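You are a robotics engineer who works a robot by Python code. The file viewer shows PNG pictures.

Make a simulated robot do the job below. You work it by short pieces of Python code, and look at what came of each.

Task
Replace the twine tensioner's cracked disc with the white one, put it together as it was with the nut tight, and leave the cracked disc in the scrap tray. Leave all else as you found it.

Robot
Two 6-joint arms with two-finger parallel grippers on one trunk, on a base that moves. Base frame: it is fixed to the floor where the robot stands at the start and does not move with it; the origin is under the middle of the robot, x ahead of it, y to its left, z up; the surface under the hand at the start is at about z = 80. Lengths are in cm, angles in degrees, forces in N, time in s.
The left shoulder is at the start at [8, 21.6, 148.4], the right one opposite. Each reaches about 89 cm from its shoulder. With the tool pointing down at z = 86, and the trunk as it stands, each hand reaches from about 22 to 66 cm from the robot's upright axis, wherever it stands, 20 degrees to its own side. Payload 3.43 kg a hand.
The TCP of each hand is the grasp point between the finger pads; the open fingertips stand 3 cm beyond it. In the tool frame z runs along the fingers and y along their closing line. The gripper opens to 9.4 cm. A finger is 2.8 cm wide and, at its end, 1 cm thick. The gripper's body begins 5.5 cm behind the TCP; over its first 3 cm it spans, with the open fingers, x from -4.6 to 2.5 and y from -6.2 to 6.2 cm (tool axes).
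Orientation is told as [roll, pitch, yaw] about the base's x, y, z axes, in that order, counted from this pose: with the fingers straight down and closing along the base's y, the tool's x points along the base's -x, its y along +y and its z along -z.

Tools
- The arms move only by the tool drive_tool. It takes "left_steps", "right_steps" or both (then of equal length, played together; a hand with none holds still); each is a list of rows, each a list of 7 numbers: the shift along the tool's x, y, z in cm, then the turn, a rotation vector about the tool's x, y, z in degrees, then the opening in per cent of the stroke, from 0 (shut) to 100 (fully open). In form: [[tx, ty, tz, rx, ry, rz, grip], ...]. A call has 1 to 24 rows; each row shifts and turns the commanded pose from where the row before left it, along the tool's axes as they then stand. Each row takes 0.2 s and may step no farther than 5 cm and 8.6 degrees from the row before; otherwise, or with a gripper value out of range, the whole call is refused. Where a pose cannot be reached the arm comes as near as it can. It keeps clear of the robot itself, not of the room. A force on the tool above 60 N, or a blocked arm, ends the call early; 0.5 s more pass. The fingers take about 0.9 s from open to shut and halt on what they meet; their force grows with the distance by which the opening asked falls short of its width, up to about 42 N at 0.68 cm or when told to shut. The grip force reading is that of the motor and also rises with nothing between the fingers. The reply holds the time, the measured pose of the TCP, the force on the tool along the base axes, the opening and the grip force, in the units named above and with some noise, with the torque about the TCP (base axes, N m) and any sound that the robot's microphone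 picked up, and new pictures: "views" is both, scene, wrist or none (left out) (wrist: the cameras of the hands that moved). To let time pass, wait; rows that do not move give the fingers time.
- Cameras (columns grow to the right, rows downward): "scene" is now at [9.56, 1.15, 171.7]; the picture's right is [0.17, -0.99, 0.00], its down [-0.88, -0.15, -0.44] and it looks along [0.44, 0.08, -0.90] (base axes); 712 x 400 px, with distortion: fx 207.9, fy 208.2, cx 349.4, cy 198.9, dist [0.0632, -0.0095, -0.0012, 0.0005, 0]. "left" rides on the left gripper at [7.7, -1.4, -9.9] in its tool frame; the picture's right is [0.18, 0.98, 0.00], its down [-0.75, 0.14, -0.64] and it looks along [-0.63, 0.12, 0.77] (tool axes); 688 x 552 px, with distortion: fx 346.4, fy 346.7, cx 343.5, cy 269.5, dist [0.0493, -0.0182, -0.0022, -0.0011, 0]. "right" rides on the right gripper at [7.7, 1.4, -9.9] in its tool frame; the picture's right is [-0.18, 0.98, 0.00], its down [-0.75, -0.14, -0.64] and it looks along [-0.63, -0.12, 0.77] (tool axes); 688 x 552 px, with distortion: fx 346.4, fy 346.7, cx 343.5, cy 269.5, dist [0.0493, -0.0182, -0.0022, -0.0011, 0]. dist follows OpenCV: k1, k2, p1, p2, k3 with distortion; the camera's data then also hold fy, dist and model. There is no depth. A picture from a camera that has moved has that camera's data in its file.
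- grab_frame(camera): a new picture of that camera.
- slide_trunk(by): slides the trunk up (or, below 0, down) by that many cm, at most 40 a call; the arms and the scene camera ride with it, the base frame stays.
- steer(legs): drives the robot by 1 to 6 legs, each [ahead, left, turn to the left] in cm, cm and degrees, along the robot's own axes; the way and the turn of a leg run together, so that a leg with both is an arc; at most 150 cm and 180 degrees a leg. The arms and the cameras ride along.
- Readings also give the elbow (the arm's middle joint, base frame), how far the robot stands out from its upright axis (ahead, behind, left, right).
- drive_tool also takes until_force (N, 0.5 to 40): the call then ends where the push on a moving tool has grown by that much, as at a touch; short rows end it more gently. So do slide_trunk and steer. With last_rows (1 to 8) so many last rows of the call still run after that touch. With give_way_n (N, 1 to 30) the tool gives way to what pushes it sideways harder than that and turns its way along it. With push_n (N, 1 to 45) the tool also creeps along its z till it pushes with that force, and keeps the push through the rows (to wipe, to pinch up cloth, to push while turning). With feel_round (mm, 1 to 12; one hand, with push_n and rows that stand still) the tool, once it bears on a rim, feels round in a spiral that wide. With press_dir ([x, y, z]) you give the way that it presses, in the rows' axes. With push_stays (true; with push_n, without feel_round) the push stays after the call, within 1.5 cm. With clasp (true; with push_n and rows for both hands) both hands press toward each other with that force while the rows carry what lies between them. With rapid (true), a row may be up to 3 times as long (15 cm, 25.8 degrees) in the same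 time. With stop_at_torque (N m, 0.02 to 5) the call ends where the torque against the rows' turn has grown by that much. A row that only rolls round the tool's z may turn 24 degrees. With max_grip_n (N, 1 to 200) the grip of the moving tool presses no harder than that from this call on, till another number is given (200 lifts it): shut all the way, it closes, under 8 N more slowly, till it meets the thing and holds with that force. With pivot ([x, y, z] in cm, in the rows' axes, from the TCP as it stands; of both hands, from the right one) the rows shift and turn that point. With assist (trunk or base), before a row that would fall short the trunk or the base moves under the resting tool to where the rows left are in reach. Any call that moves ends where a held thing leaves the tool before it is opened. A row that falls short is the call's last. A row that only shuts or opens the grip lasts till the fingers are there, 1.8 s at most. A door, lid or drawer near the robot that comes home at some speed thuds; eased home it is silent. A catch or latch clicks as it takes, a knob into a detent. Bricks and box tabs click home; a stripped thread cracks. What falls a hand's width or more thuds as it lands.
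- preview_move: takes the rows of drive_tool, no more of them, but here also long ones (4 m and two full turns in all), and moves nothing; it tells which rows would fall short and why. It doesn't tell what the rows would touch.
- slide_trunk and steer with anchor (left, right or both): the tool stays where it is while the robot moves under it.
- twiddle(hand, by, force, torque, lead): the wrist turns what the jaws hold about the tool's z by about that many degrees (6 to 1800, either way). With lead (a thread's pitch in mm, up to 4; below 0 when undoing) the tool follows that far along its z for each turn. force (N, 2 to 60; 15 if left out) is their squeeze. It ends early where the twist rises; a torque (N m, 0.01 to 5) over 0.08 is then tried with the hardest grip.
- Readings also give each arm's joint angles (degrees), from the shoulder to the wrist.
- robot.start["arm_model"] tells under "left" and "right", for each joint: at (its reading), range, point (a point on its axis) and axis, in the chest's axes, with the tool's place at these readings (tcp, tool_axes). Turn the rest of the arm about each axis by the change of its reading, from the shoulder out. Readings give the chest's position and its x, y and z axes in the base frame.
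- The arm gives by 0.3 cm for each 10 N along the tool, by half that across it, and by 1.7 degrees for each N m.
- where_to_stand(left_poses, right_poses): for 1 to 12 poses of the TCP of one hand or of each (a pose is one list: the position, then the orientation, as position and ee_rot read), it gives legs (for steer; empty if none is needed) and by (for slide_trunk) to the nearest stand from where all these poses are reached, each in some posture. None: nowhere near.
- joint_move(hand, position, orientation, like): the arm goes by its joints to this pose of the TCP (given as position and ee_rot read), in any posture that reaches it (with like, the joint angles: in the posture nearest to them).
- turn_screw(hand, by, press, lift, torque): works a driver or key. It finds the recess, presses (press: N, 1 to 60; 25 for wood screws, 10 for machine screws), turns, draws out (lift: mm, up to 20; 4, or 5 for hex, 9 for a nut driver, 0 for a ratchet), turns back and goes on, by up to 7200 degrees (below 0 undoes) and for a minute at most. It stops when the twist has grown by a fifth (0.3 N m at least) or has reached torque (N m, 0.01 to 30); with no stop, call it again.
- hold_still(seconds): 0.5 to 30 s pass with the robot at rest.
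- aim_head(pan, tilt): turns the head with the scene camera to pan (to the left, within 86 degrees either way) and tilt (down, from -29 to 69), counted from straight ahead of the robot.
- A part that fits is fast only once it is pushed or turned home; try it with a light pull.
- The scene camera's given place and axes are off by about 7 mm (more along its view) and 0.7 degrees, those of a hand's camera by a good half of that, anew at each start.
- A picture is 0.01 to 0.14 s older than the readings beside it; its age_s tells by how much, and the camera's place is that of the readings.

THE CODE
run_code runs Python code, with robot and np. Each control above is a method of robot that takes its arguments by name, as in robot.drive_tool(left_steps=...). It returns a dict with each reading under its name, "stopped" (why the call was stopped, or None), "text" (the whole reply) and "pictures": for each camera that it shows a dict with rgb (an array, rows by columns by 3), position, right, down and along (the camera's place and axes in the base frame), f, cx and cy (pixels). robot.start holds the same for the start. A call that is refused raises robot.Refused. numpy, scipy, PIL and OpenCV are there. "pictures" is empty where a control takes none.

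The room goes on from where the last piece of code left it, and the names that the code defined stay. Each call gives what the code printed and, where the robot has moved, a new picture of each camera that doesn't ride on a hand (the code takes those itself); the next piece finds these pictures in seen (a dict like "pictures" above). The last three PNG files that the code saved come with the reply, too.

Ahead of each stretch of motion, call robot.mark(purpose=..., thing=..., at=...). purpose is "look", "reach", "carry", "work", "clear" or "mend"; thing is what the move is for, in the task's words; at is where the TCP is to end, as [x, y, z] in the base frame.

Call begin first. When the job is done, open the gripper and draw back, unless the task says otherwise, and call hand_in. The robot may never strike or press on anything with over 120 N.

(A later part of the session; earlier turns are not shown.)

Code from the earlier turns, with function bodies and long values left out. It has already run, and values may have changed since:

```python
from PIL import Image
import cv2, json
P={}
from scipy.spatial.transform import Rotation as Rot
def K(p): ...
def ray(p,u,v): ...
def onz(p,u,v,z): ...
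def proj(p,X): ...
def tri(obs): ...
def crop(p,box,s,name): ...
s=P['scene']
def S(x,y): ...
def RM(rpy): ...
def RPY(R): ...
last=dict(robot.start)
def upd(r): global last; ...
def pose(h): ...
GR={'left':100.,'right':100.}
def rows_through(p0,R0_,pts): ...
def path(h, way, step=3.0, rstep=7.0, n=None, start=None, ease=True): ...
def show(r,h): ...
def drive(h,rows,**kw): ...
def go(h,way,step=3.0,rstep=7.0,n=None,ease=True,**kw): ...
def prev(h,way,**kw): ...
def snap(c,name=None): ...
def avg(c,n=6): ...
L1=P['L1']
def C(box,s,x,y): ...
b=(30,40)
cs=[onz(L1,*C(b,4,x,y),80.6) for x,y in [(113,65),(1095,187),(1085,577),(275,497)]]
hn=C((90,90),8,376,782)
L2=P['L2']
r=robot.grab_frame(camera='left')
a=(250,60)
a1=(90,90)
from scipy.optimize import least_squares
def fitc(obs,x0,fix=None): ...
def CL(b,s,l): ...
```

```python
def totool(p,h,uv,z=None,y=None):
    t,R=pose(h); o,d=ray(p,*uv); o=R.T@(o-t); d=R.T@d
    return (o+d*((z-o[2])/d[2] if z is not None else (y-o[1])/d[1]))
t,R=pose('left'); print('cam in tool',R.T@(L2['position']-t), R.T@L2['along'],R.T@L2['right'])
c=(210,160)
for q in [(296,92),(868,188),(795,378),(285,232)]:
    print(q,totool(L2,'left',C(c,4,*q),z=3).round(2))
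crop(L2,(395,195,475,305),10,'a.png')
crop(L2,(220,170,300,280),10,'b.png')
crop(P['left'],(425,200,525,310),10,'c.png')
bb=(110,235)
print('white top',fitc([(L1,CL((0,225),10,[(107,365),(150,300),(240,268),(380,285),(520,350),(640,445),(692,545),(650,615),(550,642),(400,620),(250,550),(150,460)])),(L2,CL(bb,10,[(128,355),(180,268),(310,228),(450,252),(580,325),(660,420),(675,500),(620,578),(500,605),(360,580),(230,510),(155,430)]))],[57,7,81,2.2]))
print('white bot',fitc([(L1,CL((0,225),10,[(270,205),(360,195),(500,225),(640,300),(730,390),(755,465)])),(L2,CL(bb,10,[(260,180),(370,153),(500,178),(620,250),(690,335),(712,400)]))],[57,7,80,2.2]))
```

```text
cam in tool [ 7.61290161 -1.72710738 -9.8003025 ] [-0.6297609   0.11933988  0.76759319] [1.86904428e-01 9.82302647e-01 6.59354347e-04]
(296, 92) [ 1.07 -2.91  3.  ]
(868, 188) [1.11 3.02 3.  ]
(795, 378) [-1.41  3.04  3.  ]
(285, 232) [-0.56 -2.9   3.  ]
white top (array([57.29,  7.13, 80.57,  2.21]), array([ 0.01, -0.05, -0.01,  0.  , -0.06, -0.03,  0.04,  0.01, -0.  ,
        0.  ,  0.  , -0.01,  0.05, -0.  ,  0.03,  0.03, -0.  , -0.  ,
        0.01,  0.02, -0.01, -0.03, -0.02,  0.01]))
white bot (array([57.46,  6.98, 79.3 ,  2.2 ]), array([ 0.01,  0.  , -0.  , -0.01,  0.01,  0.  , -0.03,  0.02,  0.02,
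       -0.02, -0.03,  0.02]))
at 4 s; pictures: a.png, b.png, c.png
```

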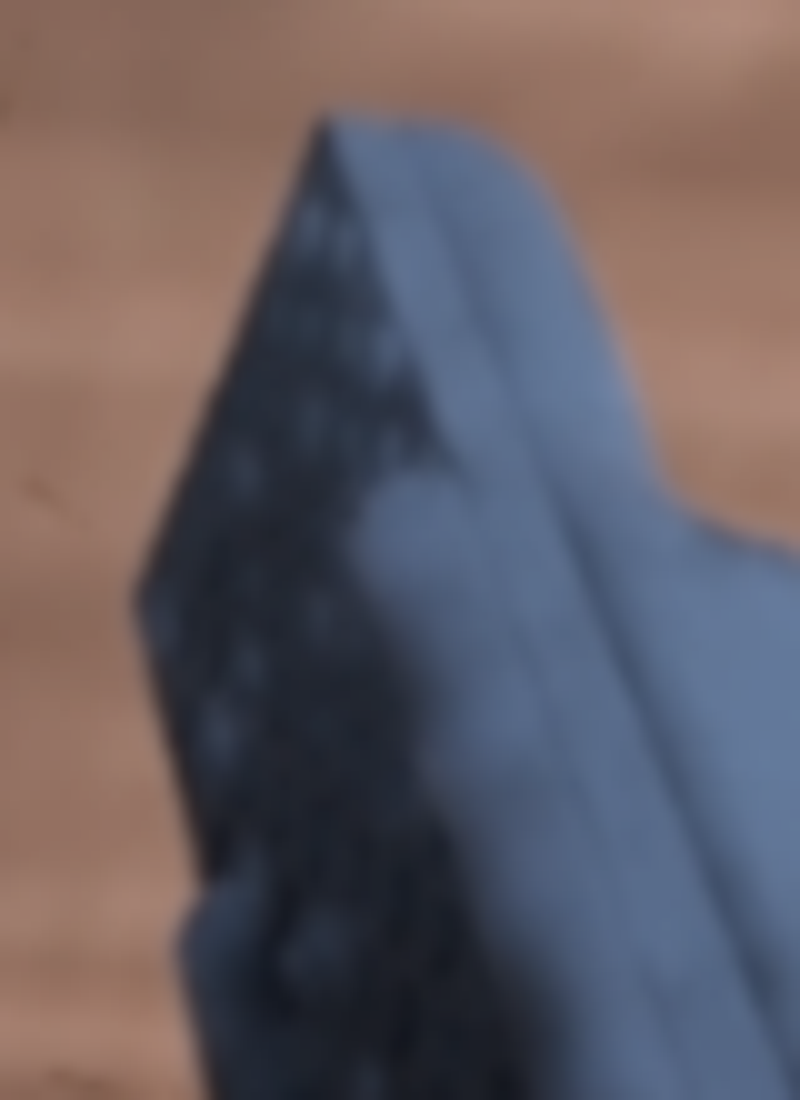

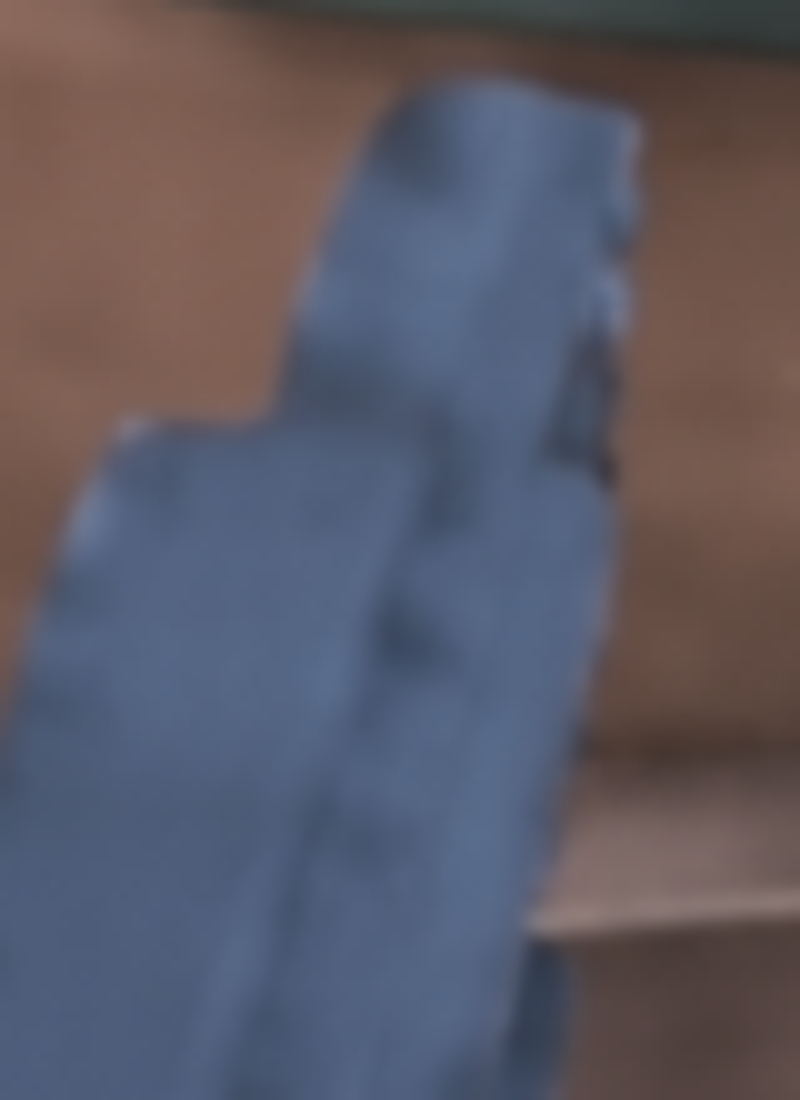

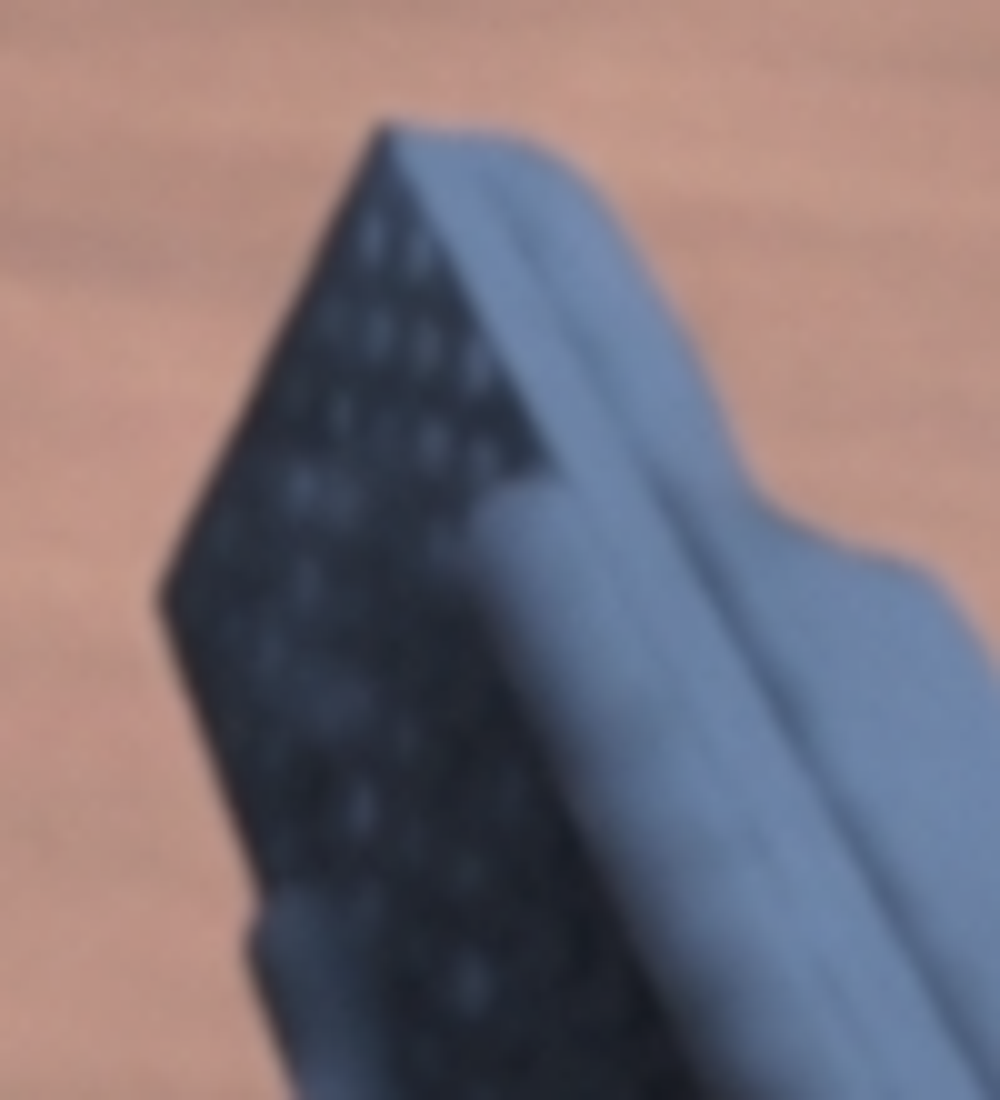

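```python
print(last['left_joint angles'],last['chest position'],last['chest axes'])
def fk(h,q,r=None):
    r=r or last; m=robot.start['arm_model'][h]
    T=np.array(m['tcp'],float); A=np.array(m['tool_axes'],float).T
    for i in range(6,-1,-1):
        ax=np.array(m['axis'][i]); 
        if np.linalg.norm(ax)<.5: continue
        Q=Rot.from_rotvec(ax/np.linalg.norm(ax)*np.radians(q[i]-m['at'][i])).as_matrix(); pt=np.array(m['point'][i])
        T=pt+Q@(T-pt); A=Q@A
    CA=np.array(r['chest axes']).T
    return np.array(r['chest position'])+CA@T,CA@A
print(fk('left',last['left_joint angles'])[0])
r=upd(robot.hold_still(seconds=0.5)); show(r,'left'); print(r['left_joint angles'],r['chest position'],r['robot x, y, heading'],fk('left',r['left_joint angles'])[0]); print(snap('left')['position'])
```

```text
[0.5, -3.3, 0.0, 104.9, 0.1, -101.5, -0.3] [0.1, 0.01, 148.44] [[1.0, 0.0, -0.0003], [0.0, 1.0, 0.0002], [0.0003, -0.0002, 1.0]]
[41.55350091 21.82444598 94.32555724]
t 4.1 stopped None left [41.42, 21.97, 94.29] [-0.2, -0.2, 0.1] F [0.7, 0.0, 0.4] T [-0.01, 0.0, 0.0] open 6.11 gf 0.0
[0.6, -3.3, 0.0, 105.0, 0.2, -101.5, -0.4] [0.09, 0.03, 148.44] [0.52, 0.05, 0.0] [41.57968338 21.86276342 94.38330903]
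[ 33.78  20.46 104.2 ]
at 4 s; pictures: scene
```

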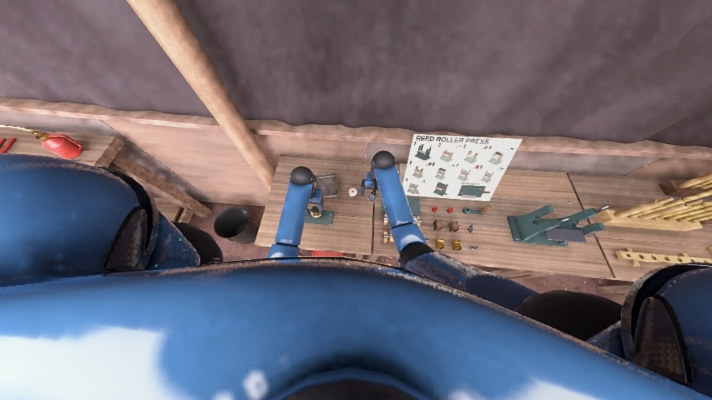

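```python
L3=avg('left'); P['L3']=L3
def shift(pa,pb,box):
    x0,y0,x1,y1=box
    A=cv2.cvtColor(pa['rgb'][y0:y1,x0:x1],cv2.COLOR_RGB2GRAY).astype(np.float32);B=cv2.cvtColor(pb['rgb'][y0:y1,x0:x1],cv2.COLOR_RGB2GRAY).astype(np.float32)
    w=np.eye(2,3,dtype=np.float32); _,w=cv2.findTransformECC(A,B,w,cv2.MOTION_TRANSLATION); return w[:,2]
print(shift(L2,L3,(300,110,390,230)),shift(L2,L3,(110,235,200,310)))
for k in ['position','right','down','along']: print(k,L2[k],L3[k])
print(proj(L2,[41.72,21.63,89.05]),proj(L3,[41.72,21.63,89.05]))
```

```text
[-0.5720547  -0.33567625] [ 0.29740715 -0.53213423]
position [ 33.8   20.21 104.06] [ 33.78  20.46 104.2 ]
right [-0.1869  0.9823 -0.0027] [-0.1858  0.9826 -0.0057]
down [0.7529 0.145  0.642 ] [0.7512 0.1458 0.6437]
along [ 0.6311  0.118  -0.7667] [ 0.6333  0.1153 -0.7652]
[[342.54885035 197.14918675]] [[338.51996027 194.38309089]]
at 4 s; pictures: none, as the robot has not moved
```

```python
az=np.radians(10.65); el=np.radians(39.93)
CR=np.array([np.sin(az),np.cos(az),0]); CA=np.array([-np.sin(el)*np.cos(az),np.sin(el)*np.sin(az),np.cos(el)]); CD=np.cross(CA,CR)
CP=np.array([7.7,-1.44,-9.9]); print(CR,CD,CA)
def campose(p,t,R,e=np.zeros(6)):
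    q=dict(p); E=Rot.from_rotvec(np.radians(e[3:])).as_matrix()
    q['position']=t+R@(CP+e[:3]); q['right']=R@E@CR; q['down']=R@E@CD; q['along']=R@E@CA; return q
T2=campose(L2,np.zeros(3),np.eye(3))
fing=[(6.11,1,1,C((395,195),10,325,115)),(6.11,1,-1,C((395,195),10,133,600)),(6.11,-1,1,C((220,170),10,640,115)),(9.37,1,1,C((425,200),10,385,120)),(9.37,1,-1,C((425,200),10,157,600))]
for o,sy,sx,uv in fing: print(o/2*sy,onz(T2,*uv,3).round(2))
crop(P['left'],(200,160,260,220),12,'a.png')
```

```text
[0.18480905 0.98277445 0.        ] [-0.75362013  0.14171698 -0.64185123] [-0.63079499  0.11861992  0.76682918]
3.055 [1.14 3.36 3.  ]
3.055 [-1.46  3.34  3.  ]
-3.055 [ 1.16 -2.64  3.  ]
4.685 [1.16 4.94 3.  ]
4.685 [-1.46  4.94  3.  ]
at 4 s; pictures: a.png
```

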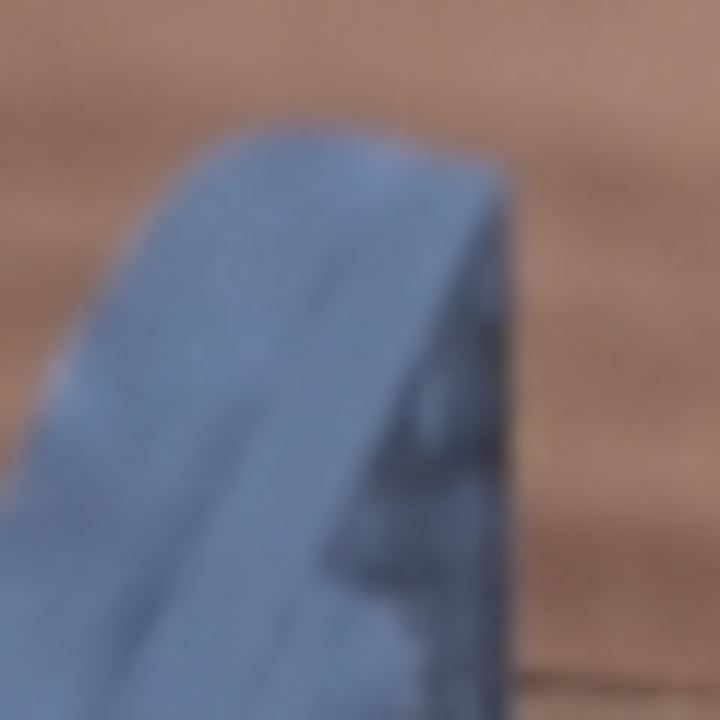

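```python
fing.append((9.37,-1,1,C((200,160),12,510,170)))
print(onz(T2,*fing[-1][3],3))
def tool_from_cam(p):
    Rc=np.stack([p['right'],p['down'],p['along']],1); Rt=np.stack([CR,CD,CA],1)
    R=Rot.from_matrix(Rc@Rt.T).as_matrix(); return p['position']-R@CP,R
def meanpose(l): return np.mean([x[0] for x in l],0),Rot.from_matrix([x[1] for x in l]).mean().as_matrix()
V={}
V['L0']=(P['left'],meanpose([tool_from_cam(P['left']),(np.array([43.46,50.36,103.81]),RM([0,0,-.1]))]))
V['L1']=(L1,meanpose([tool_from_cam(L1),(np.array([39.41,31.82,95.41]),RM([.1,.1,-.1]))]))
V['L2']=(L2,meanpose([tool_from_cam(L2),tool_from_cam(L3),(np.array([41.43,21.92,94.27]),RM([-.1,-.1,0])),(np.array([41.42,21.97,94.29]),RM([-.2,-.2,.1]))]))
for k in V: print(k,V[k][1][0].round(2),RPY(V[k][1][1]).round(2))
OBS={'nut':{'L1':hn,'L2':C(a,6,559,824)},
'bolt1':{'L0':C((0,0),6,210,155),'L1':C(b,4,925,510),'L2':C(a,6,912,680)},
'bolt2':{'L1':C(b,4,322,178),'L2':C(a,6,135,175)},
'cr':{'L1':C(a1,8,845,578),'L2':C(a,6,735,650)},'cl':{'L1':C(a1,8,452,330),'L2':C(a,6,485,466)},
'white':{'L1':C((0,225),10,390,470),'L2':C((110,235),10,400,435)},
}
def bundle(extra=None):
    vs=list(V); ns=list(OBS)
    X0=[tri([(campose(V[v][0],*V[v][1]),*uv) for v,uv in OBS[n].items()])[0] for n in ns]
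    def unpack(x):
        e=x[:6]; d=x[9:9+6*len(vs)].reshape(-1,6); X=x[9+6*len(vs):].reshape(-1,3)
        cams={v:campose(V[v][0],V[v][1][0]+d[i,:3],Rot.from_rotvec(np.radians(d[i,3:])).as_matrix()@V[v][1][1],e) for i,v in enumerate(vs)}
        return e,d,X,cams
    def f(x):
        e,d,X,cams=unpack(x); w,dg,dz=x[6:9]
        res=list(e/[.25,.25,.25,.25,.25,.25])+list((d/[.06,.06,.06,.08,.08,.08]).ravel())+[(w-1.35)/.1,dg/.05,dz/.05]
        for j,n in enumerate(ns):
            for v,uv in OBS[n].items(): res+=list((proj(cams[v],X[j])[0]-uv)/0.5)
        T=campose(L2,np.zeros(3),np.eye(3),e)
        for o,sy,sx,uv in fing: res+=list((proj(T,[sx*w,sy*(o+dg)/2,3+dz])[0]-uv)/0.7)
        if extra: res+=extra(dict(zip(ns,X)),cams)
        return np.array(res)
    s_=least_squares(f,np.r_[np.zeros(6),1.35,0,0,np.zeros(6*len(vs)),np.ravel(X0)])
    e,d,X,cams=unpack(s_.x); print('e',e.round(2),s_.x[6:9].round(2),'cost',round(s_.cost,1))
    for n,x in zip(ns,X): print(n,x.round(2))
    print(dict(zip(vs,d.round(2).tolist())))
    return e,dict(zip(ns,X)),cams
E,X,CAM=bundle()
```

```text
[ 1.15321932 -4.25037787  3.        ]
L0 [ 43.45  50.35 103.82] [-0.01  0.01 -0.06]
L1 [39.43 31.78 95.4 ] [ 0.1   0.1  -0.06]
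L2 [41.47 21.85 94.26] [-0.19 -0.13  0.07]
e [ 0.27 -0.37 -0.2   0.04  0.02 -0.02] [ 1.33 -0.02  0.01] cost 4.7
nut [41.28 21.44 89.54]
bolt1 [43.13 25.98 80.98]
bolt2 [39.47 16.72 81.1 ]
cr [41.18 23.06 85.86]
cl [40.03 20.51 85.63]
white [56.77  6.99 81.17]
{'L0': [-0.0, -0.0, 0.0, -0.0, 0.0, -0.0], 'L1': [0.02, 0.0, 0.0, -0.0, -0.04, 0.02], 'L2': [-0.02, -0.0, -0.0, 0.0, 0.04, -0.01]}
at 4 s; pictures: none, as the robot has not moved
```

```python
CMD={'left':(V['L2'][1][0].copy(),RM([-.1,-.1,0.05]))}
def apply(st,rows):
    p,R=st; p=p.copy()
    for r in rows:
        p=p+R@np.array(r[:3]); R=R@Rot.from_rotvec(r[3:6],degrees=True).as_matrix()
    return p,R
def est(h='left',r=None):
    r=r or last
    f=fk(h,r[h+'_joint angles'],r); return f[0].round(2),RPY(f[1]).round(2)
def mv(way,h='left',step=3.0,rstep=7.0,n=None,ease=True,tail=(),**kw):
    rows=path(h,way,step,rstep,n,start=CMD[h],ease=ease)
    rows+=[[0,0,0,0,0,0,g] for g in tail]
    r=drive(h,rows,**kw)
    CMD[h]=apply(CMD[h],rows) if not r['stopped'] else pose(h)
    print('  cmd',CMD[h][0].round(2),RPY(CMD[h][1]).round(2),'fk',*est(h))
    return r
def grip(g,h='left',n=1,**kw):
    r=drive(h,[[0,0,0,0,0,0,g]]*n,**kw); print('  fk',*est(h)); return r
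robot.mark(purpose='reach',thing="tensioner's nut",at=[41.28,21.44,91.05])
r=mv([([41.28,21.44,91.05],[0,0,0],46)],n=4)
r=grip(0,n=3,max_grip_n=15)
P['N0']=avg('left'); crop(P['N0'],(260,100,440,300),5,'a.png')
```

```text
t 5.3 stopped None left [41.57, 21.35, 90.92] [-0.1, 0.0, 0.1] F [-0.4, 0.4, -0.1] T [-0.03, -0.03, -0.03] open 4.3 gf 0.1
  > left joints allow a turn about the tool's z of: [170.0, -170.0]
  cmd [41.28 21.44 91.05] [-0.  0. -0.] fk [41.51 21.46 91.08] [-0.19  0.01  0.18]
t 7.5 stopped None left [41.53, 21.31, 90.93] [-0.1, 0.1, 0.1] F [-1.5, -1.2, 1.2] T [0.01, -0.04, -0.01] open 2.93 gf 12.3
  > left joints allow a turn about the tool's z of: [170.0, -170.0]
  fk [41.45 21.4  91.09] [-0.19  0.1   0.08]
at 8 s; pictures: scene, a.png
```

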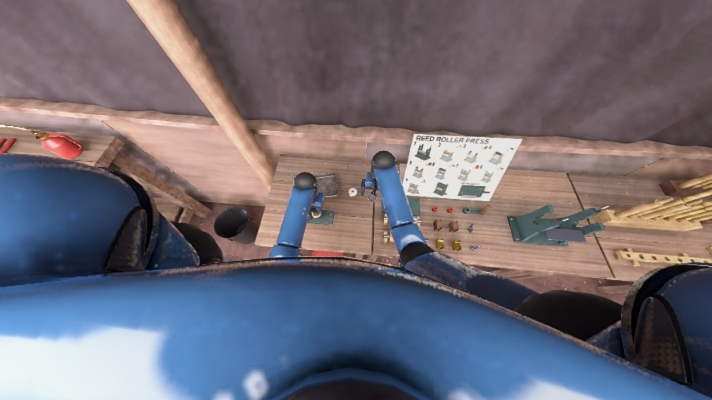

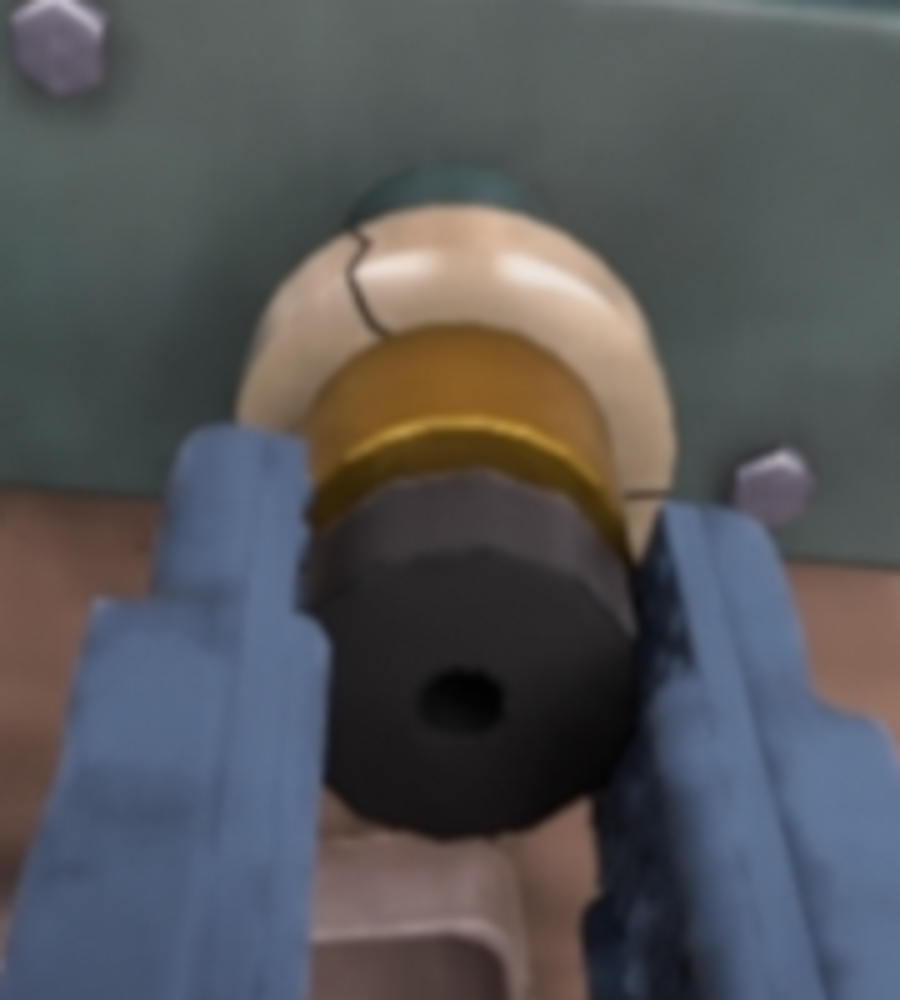

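```python
n0=(260,100)
V['N0']=(P['N0'],meanpose([tool_from_cam(P['N0']),pose('left'),fk('left',last['left_joint angles'])]))
print(tool_from_cam(P['N0'])[0])
OBS['nut']['N0']=C(n0,5,462,702); OBS['bolt1']['N0']=C(n0,5,772,490); OBS['bolt2']['N0']=C(n0,5,58,50); OBS['cr']['N0']=C(n0,5,626,497); OBS['cl']['N0']=C(n0,5,390,338)
E,X,CAM=bundle()
TC=campose(L2,np.zeros(3),np.eye(3),E)
for z in [1.3,1.4,1.5,1.6]: print(onz(TC,*OBS['nut']['N0'],z).round(2))
print(fitc([(TC,CL(n0,5,[(380,565),(490,547),(582,572),(638,640),(610,785),(540,828),(440,840),(355,812)]))],[0,0,1.5,1.5])[0])
```

```text
[41.45725171 21.29420275 90.93150876]
e [ 0.29 -0.39 -0.19  0.   -0.07 -0.08] [ 1.33 -0.02  0.01] cost 11.2
nut [41.37 21.4  89.46]
bolt1 [43.21 25.98 80.92]
bolt2 [39.57 16.7  81.07]
cr [41.24 23.05 85.78]
cl [40.11 20.5  85.58]
white [56.92  6.96 81.12]
{'L0': [0.01, 0.0, -0.0, 0.0, -0.0, 0.0], 'L1': [0.04, 0.0, -0.0, -0.01, -0.06, 0.05], 'L2': [0.03, -0.03, -0.01, 0.01, 0.02, 0.01], 'N0': [-0.08, 0.02, 0.01, -0.0, 0.03, -0.04]}
[ 0.18 -0.01  1.3 ]
[0.11 0.01 1.4 ]
[0.04 0.02 1.5 ]
[-0.02  0.04  1.6 ]
[  7.99  -1.83 -10.09   0.  ]
at 8 s; pictures: none, as the robot has not moved
```

```python
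robot.mark(purpose='work',thing="tensioner's nut",at=[41.4,21.4,91.6])
r=grip(0,max_grip_n=200)
r=upd(robot.twiddle(hand='left',by=-1800,force=25,torque=1.2,lead=-1.25)); show(r,'left'); print(est())
P['N1']=avg('left'); Image.fromarray(P['N1']['rgb']).save('L.png'); crop(P['N1'],(260,100,440,300),5,'a.png')
```

```text
t 8.0 stopped None left [41.53, 21.31, 90.93] [-0.1, 0.1, 0.1] F [0.0, 1.1, 0.1] T [-0.03, 0.0, -0.03] open 2.88 gf 41.4
  > left joints allow a turn about the tool's z of: [170.0, -170.0]
  fk [41.46 21.4  91.09] [-0.19  0.09  0.08]
t 69.8 stopped None left [41.21, 21.31, 91.27] [-0.1, 0.3, 150.1] F [0.5, 0.0, 0.9] T [-0.02, 0.0, -0.03] open 4.52 gf 0.2
  > fingers rolled: -870.0
  > strokes: 6
(array([41.33, 21.4 , 91.35]), array([7.0000e-02, 2.7000e-01, 1.5008e+02]))
at 70 s; pictures: scene, L.png, a.png
```

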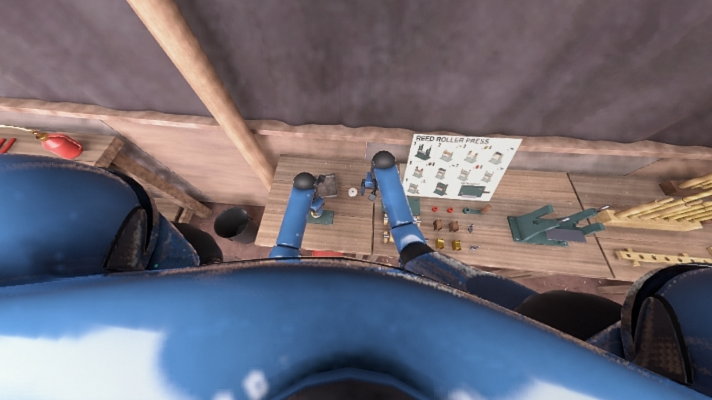

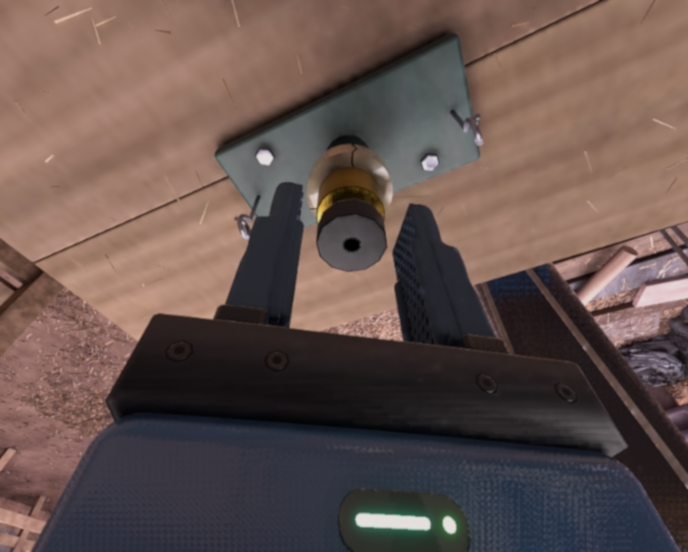

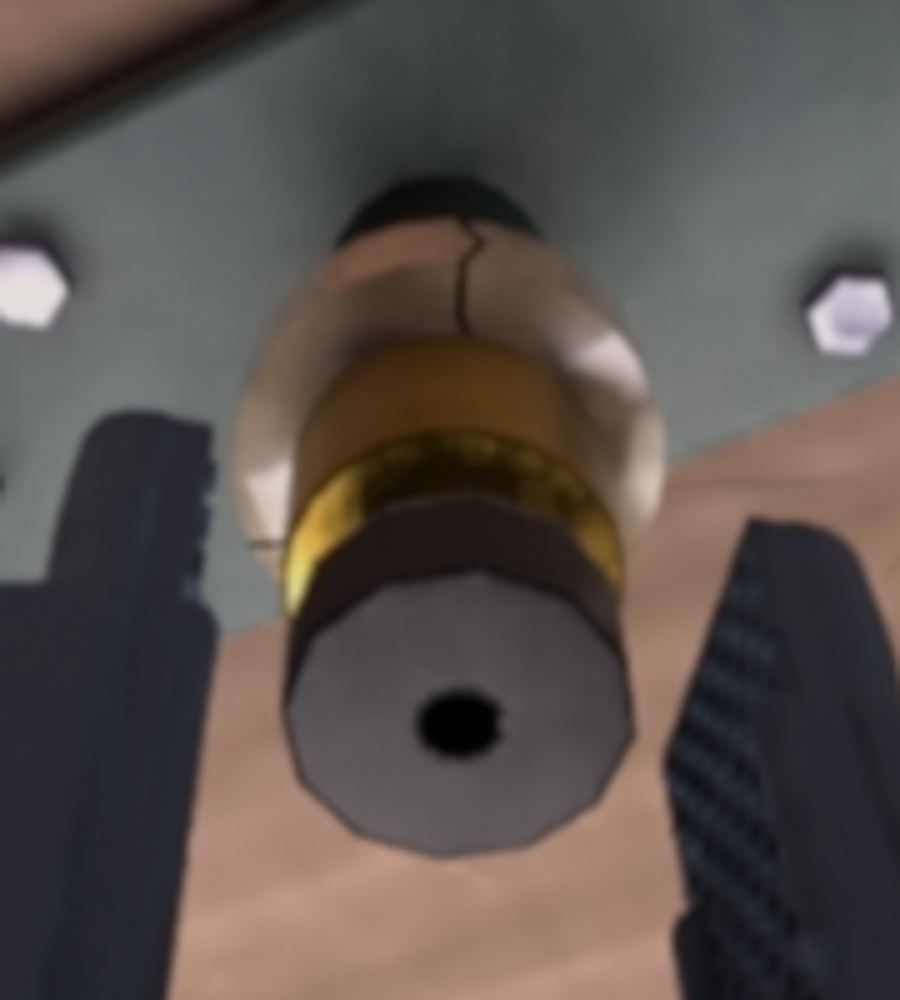

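```python
print(r['text'])
V['N1']=(P['N1'],meanpose([tool_from_cam(P['N1']),pose('left'),fk('left',last['left_joint angles'])]))
OBS['bolt1']['N1']=(264.3,156.6); OBS['bolt2']['N1']=C(n0,5,850,317)
E,X,CAM=bundle()
TC=campose(L2,np.zeros(3),np.eye(3),E)
def onaxis(cam,uv,ax):
    o,d=ray(cam,*uv); s_=((ax-o[:2])@d[:2])/(d[:2]@d[:2]); return o+s_*d
print(onaxis(CAM['N1'],C(n0,5,460,724),X['nut'][:2]))
print('brass top',fitc([(CAM['L1'],CL(a1,8,[(280,475),(350,428),(430,415),(550,445),(660,525),(735,640),(755,730),(725,810)])),(CAM['L2'],CL(a,6,[(385,660),(440,585),(500,548),(560,537),(630,552),(690,600),(735,675)])),(CAM['N1'],CL(n0,5,[(285,570),(305,505),(370,450),(450,430),(530,445),(590,490),(622,560)]))],[41.5,21.7,87,1.6]))
print('brass bot',fitc([(CAM['L1'],CL(a1,8,[(450,332),(540,315),(650,342),(760,425),(830,540),(843,610)])),(CAM['L2'],CL(a,6,[(400,560),(440,495),(490,463),(555,452),(630,468),(690,520),(718,575)])),(CAM['N1'],CL(n0,5,[(305,430),(360,358),(450,335),(530,355),(585,410)]))],[41.5,21.7,86,1.6]))
```

```text
t: 69.8
left_position: [41.21, 21.31, 91.27]
left_ee_rot: [-0.1, 0.3, 150.1]
left_ft_force: [0.5, 0.0, 0.9]
left_mean force: [-0.12, 0.02, 0.34]
left_wrist_torque: [-0.02, 0.0, -0.03]
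left_opening: 4.52
left_grasp_force: 0.2
left_joint angles: [-0.2, -3.9, 0.0, 100.2, 0.2, -96.1, 150.3]
left_elbow: [9.2, 21.69, 111.92]
right_position: [50.73, -3.34, 96.08]
right_ee_rot: [0.0, 0.0, 0.1]
right_ft_force: [-0.7, 0.6, 0.3]
right_mean force: [-0.01, 0.02, 0.23]
right_wrist_torque: [0.01, 0.02, 0.02]
right_opening: 9.41
right_grasp_force: 0.0
right_joint angles: [-23.1, 17.5, 0.0, 82.2, 0.0, -99.8, 23.1]
right_elbow: [21.45, -15.98, 114.91]
trunk travel left (down, up): [-81.5, 2.5]
robot x, y, heading: [0.52, 0.05, 0.0]
stands out: [55.7, 33.2, 30.5, 30.7]
chest position: [0.09, 0.05, 148.44]
chest axes: [[1.0, 0.0, -0.0002], [0.0, 1.0, -0.0001], [0.0002, 0.0001, 1.0]]
head pan, tilt: [9.9, 63.8]
fingers rolled: -870.0
strokes: 6
e [ 0.29 -0.4  -0.28 -0.04  0.13 -0.06] [1.34 0.01 0.01] cost 14.1
nut [41.28 21.43 89.56]
bolt1 [43.06 26.   81.1 ]
bolt2 [39.45 16.75 81.19]
cr [41.13 23.08 85.9 ]
cl [40.01 20.53 85.7 ]
white [56.75  7.03 81.18]
{'L0': [0.0, -0.02, 0.02, -0.03, -0.0, 0.0], 'L1': [0.05, 0.01, -0.01, -0.01, -0.06, 0.05], 'L2': [0.01, 0.01, -0.01, 0.03, 0.03, 0.01], 'N0': [-0.1, 0.07, 0.01, 0.01, 0.03, -0.03], 'N1': [0.03, -0.06, -0.01, -0.02, -0.01, -0.01]}
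[41.24747441 21.30824464 89.87700996]
brass top (array([41.27, 21.41, 87.66,  1.54]), array([-0.03, -0.03,  0.  ,  0.03,  0.03,  0.02,  0.06,  0.07, -0.02,
       -0.06, -0.03, -0.  , -0.  , -0.03,  0.03, -0.08, -0.06, -0.05,
       -0.02,  0.03,  0.06,  0.1 ]))
brass bot (array([41.27, 21.39, 85.72,  1.54]), array([-0.02, -0.02, -0.01, -0.02,  0.01,  0.05, -0.02,  0.  ,  0.01,
       -0.  ,  0.01,  0.  ,  0.02, -0.07, -0.01, -0.01,  0.02,  0.04]))
at 70 s; pictures: none, as the robot has not moved
```

```python
robot.mark(purpose='work',thing="tensioner's nut",at=[41.3,21.4,91.8])
r=upd(robot.twiddle(hand='left',by=-1800,force=15,lead=-1.25)); show(r,'left'); print(est())
P['N2']=avg('left'); Image.fromarray(P['N2']['rgb']).save('L.png'); crop(P['N2'],(260,100,440,300),5,'a.png')
```

```text
t 143.3 stopped None left [41.29, 21.52, 91.79] [-0.2, 0.1, 150.3] F [-0.2, -0.1, 1.0] T [0.0, 0.0, 0.0] open 4.51 gf 0.0
  > fingers rolled: -900.0
  > strokes: 6
(array([41.26, 21.46, 91.8 ]), array([-1.9000e-01,  1.2000e-01,  1.5031e+02]))
at 143 s; pictures: scene, L.png, a.png
```

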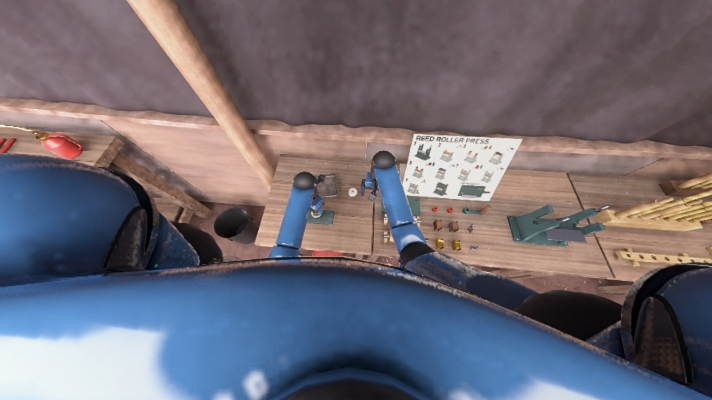

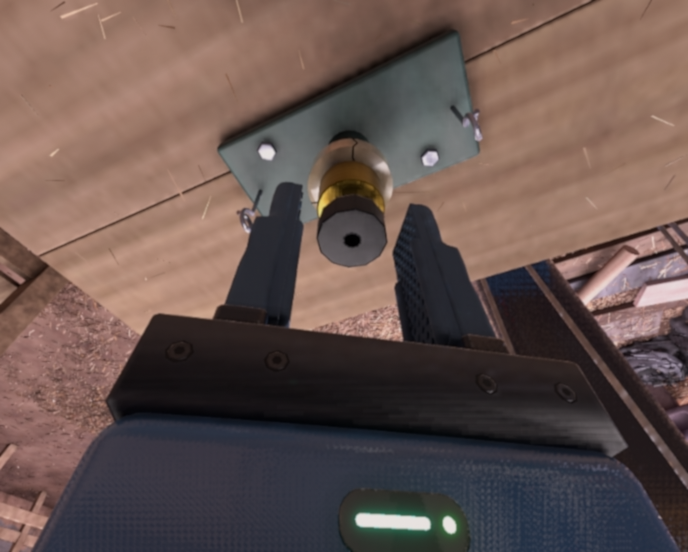

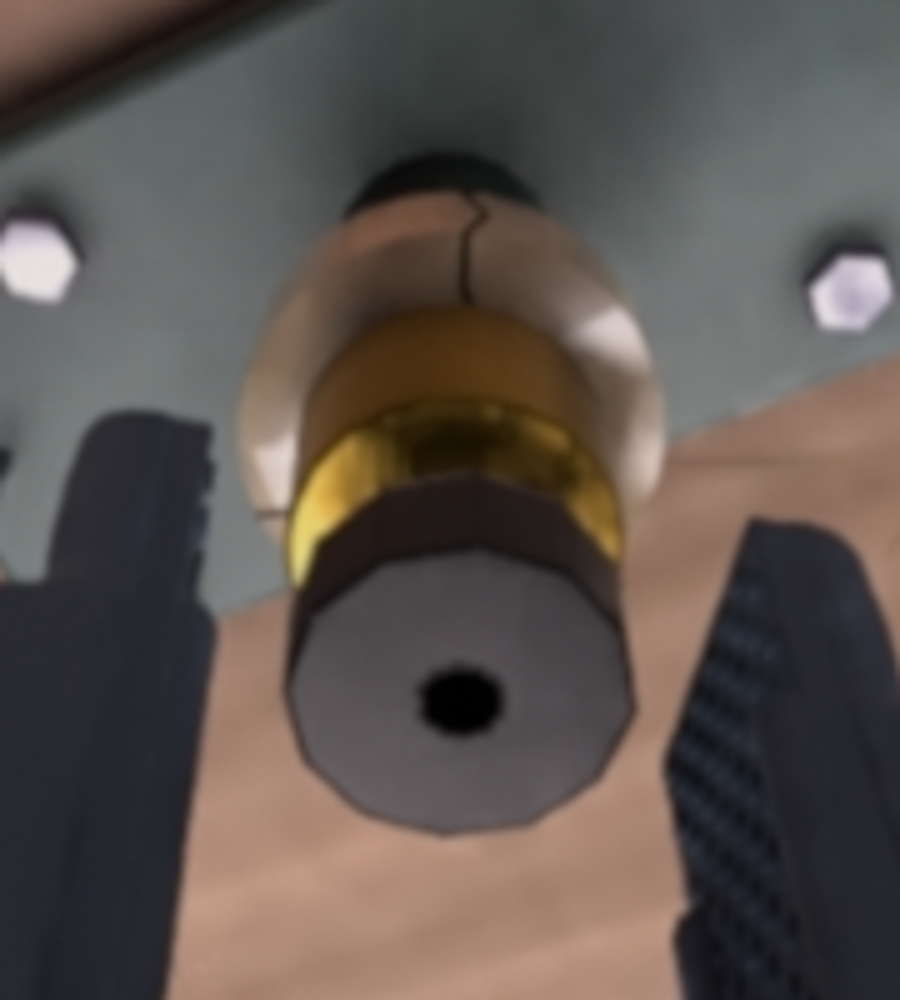

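```python
V['N2']=(P['N2'],meanpose([tool_from_cam(P['N2']),pose('left'),fk('left',last['left_joint angles'])]))
OBS['bolt1']['N2']=C(n0,5,35,262); OBS['bolt2']['N2']=C(n0,5,850,293)
E,X,CAM=bundle()
print(onaxis(CAM['N2'],C(n0,5,461,701),np.array([41.28,21.41])))
robot.mark(purpose='work',thing="tensioner's nut",at=[41.3,21.4,92.1])
r=upd(robot.twiddle(hand='left',by=-1800,force=15,lead=-1.25)); show(r,'left'); print(est())
P['N3']=avg('left'); Image.fromarray(P['N3']['rgb']).save('L.png'); crop(P['N3'],(260,100,440,300),5,'a.png')
```

```text
e [ 0.29 -0.42 -0.29 -0.12  0.18 -0.09] [1.34 0.02 0.01] cost 15.8
nut [41.28 21.44 89.56]
bolt1 [43.04 26.03 81.11]
bolt2 [39.45 16.78 81.17]
cr [41.13 23.1  85.9 ]
cl [40.   20.55 85.7 ]
white [56.76  7.05 81.13]
{'L0': [0.0, -0.03, 0.02, -0.04, -0.0, 0.0], 'L1': [0.05, 0.02, -0.01, -0.0, -0.06, 0.05], 'L2': [0.01, 0.02, -0.01, 0.03, 0.03, 0.01], 'N0': [-0.1, 0.08, 0.02, 0.02, 0.03, -0.03], 'N1': [0.03, -0.02, -0.0, -0.01, -0.01, 0.01], 'N2': [0.01, -0.07, -0.01, -0.03, -0.0, -0.02]}
[41.26811861 21.37026899 90.16507945]
t 160.8 stopped it has come off its thread and is still held left [41.27, 21.36, 92.33] [-0.2, -0.2, 150.6] F [-0.3, 0.8, 0.2] T [-0.01, 0.0, 0.01] open 2.91 gf 12.4
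  > fingers rolled: -180.0
  > strokes: 2
  > stopped: it has come off its thread and is still held
(array([41.4 , 21.38, 92.42]), array([-1.3000e-01, -1.9000e-01,  1.5053e+02]))
at 161 s; pictures: scene, L.png, a.png
```

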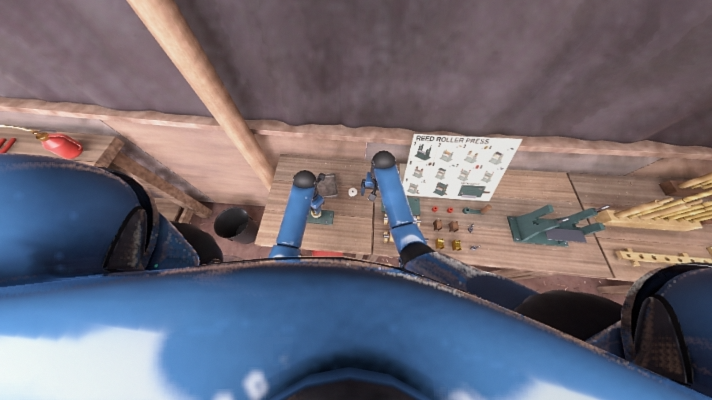

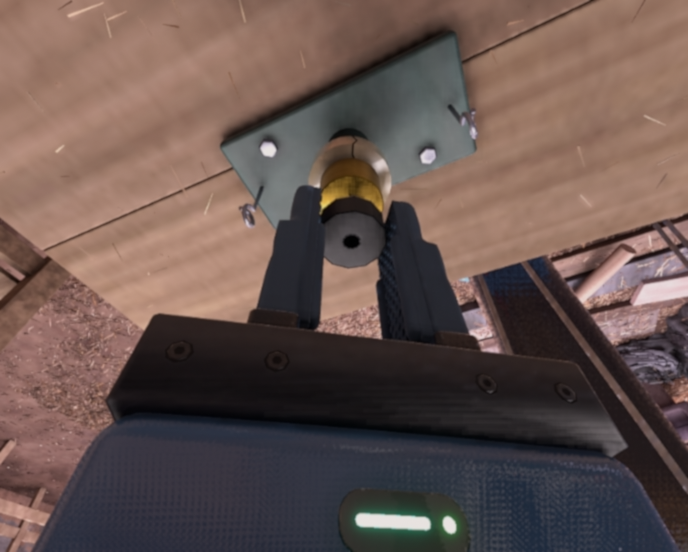

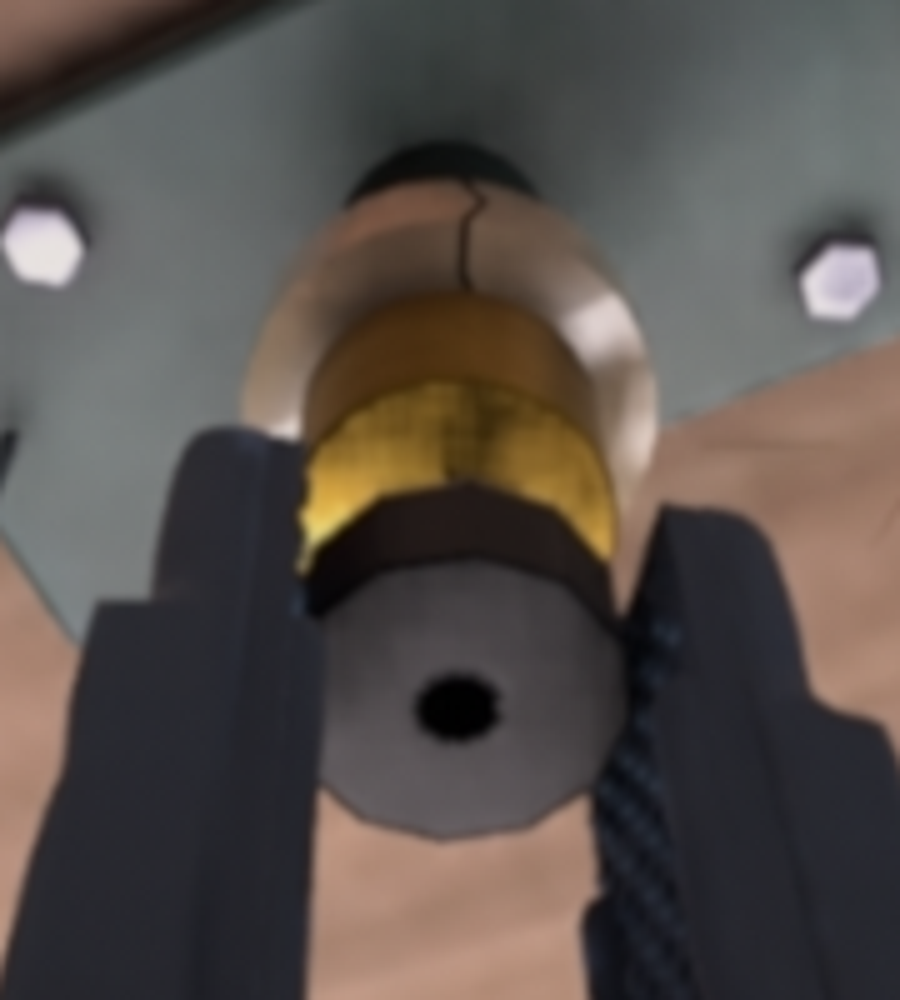

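```python
TC=campose(L2,np.zeros(3),np.eye(3),E)
nut_uv=C(n0,5,458,708)
for z in [1.5,1.6,1.7]: print(onz(TC,*nut_uv,z).round(2))
N3pose=meanpose([tool_from_cam(P['N3']),pose('left'),fk('left',last['left_joint angles'])]); print(N3pose[0],RPY(N3pose[1]))
CMD['left']=N3pose; GR['left']=0
CMD['right']=(np.array([50.66,-3.37,96.12]),RM([0,0,0.05]))
def smooth(way,start,k=0.35):
    return way
def mv2(wl,wr,n,go_=True,**kw):
    rl=path('left',wl,n=n,start=CMD['left']); rr=path('right',wr,n=n,start=CMD['right'])
    if not go_:
        print(robot.preview_move(left_steps=rl,right_steps=rr)['text']); print(np.abs(np.array(rl)[:,:6]).max(0).round(1),np.abs(np.array(rr)[:,:6]).max(0).round(1)); return
    r=upd(robot.drive_tool(left_steps=rl,right_steps=rr,**kw))
    for h,rows in (('left',rl),('right',rr)):
        GR[h]=rows[-1][6]; CMD[h]=apply(CMD[h],rows) if not r['stopped'] else pose(h); show(r,h)
        print('  cmd',CMD[h][0].round(2),RPY(CMD[h][1]).round(2),'fk',*est(h))
    return r
p0=N3pose[0]
wl=[(p0+[0,0,1.6],None,0),([40.9,24,94.8],None,0),([39,34.5,93],None,0),([38.1,38.5,88.5],None,0),([38,39,84.3],[0,0,150],0)]
wr=[([41.2,20.5,94.5],[0,0,40],55)]
mv2(wl,wr,14,go_=False)
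```

```text
[-0.02  0.    1.5 ]
[-0.09  0.02  1.6 ]
[-0.16  0.04  1.7 ]
[41.38764642 21.3138707  92.34096926] [ -0.18237764  -0.21508389 150.51394617]
every row is in reach
[1.3 1.6 1.6 0.1 0.1 0.2] [0.5 2.1 0.1 0.  0.  3.3]
at 161 s; pictures: scene
```

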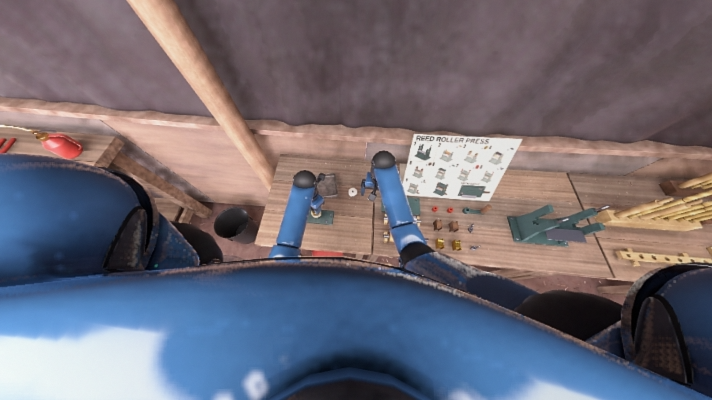

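```python
robot.mark(purpose='carry',thing="tensioner's nut",at=[38,39,83.5])
r=mv2(wl,wr,14,max_grip_n=20)
P['R1']=avg('right'); Image.fromarray(P['R1']['rgb']).save('R.png'); crop(P['R1'],(250,80,430,280),5,'a.png')
R1read=[tool_from_cam,pose('right'),fk('right',last['right_joint angles'])]
P['L4']=avg('left'); Image.fromarray(P['L4']['rgb']).save('L.png')
```

```text
t 164.5 stopped None left [37.87, 38.91, 84.25] [-0.1, -0.1, 149.9] F [0.0, 0.4, -0.2] T [0.0, 0.02, 0.0] open 2.92 gf 20.3
  > left joints allow a turn about the tool's z of: [290.0, -50.0]
  > right joints allow a turn about the tool's z of: [160.0, -180.0]
  cmd [38.  39.  84.3] [  0.   0. 150.] fk [37.89 38.97 84.36] [-1.0000e-02 -2.2000e-01  1.5007e+02]
t 164.5 stopped None right [41.09, 20.49, 94.51] [-0.2, 0.1, 40.0] F [0.3, -0.7, -0.6] T [0.01, -0.02, -0.04] open 5.7 gf 0.0
  > left joints allow a turn about the tool's z of: [290.0, -50.0]
  > right joints allow a turn about the tool's z of: [160.0, -180.0]
  cmd [41.2 20.5 94.5] [ 0.  0. 40.] fk [41.09 20.56 94.64] [-0.15  0.18 40.1 ]
at 164 s; pictures: scene, R.png, a.png, L.png
```

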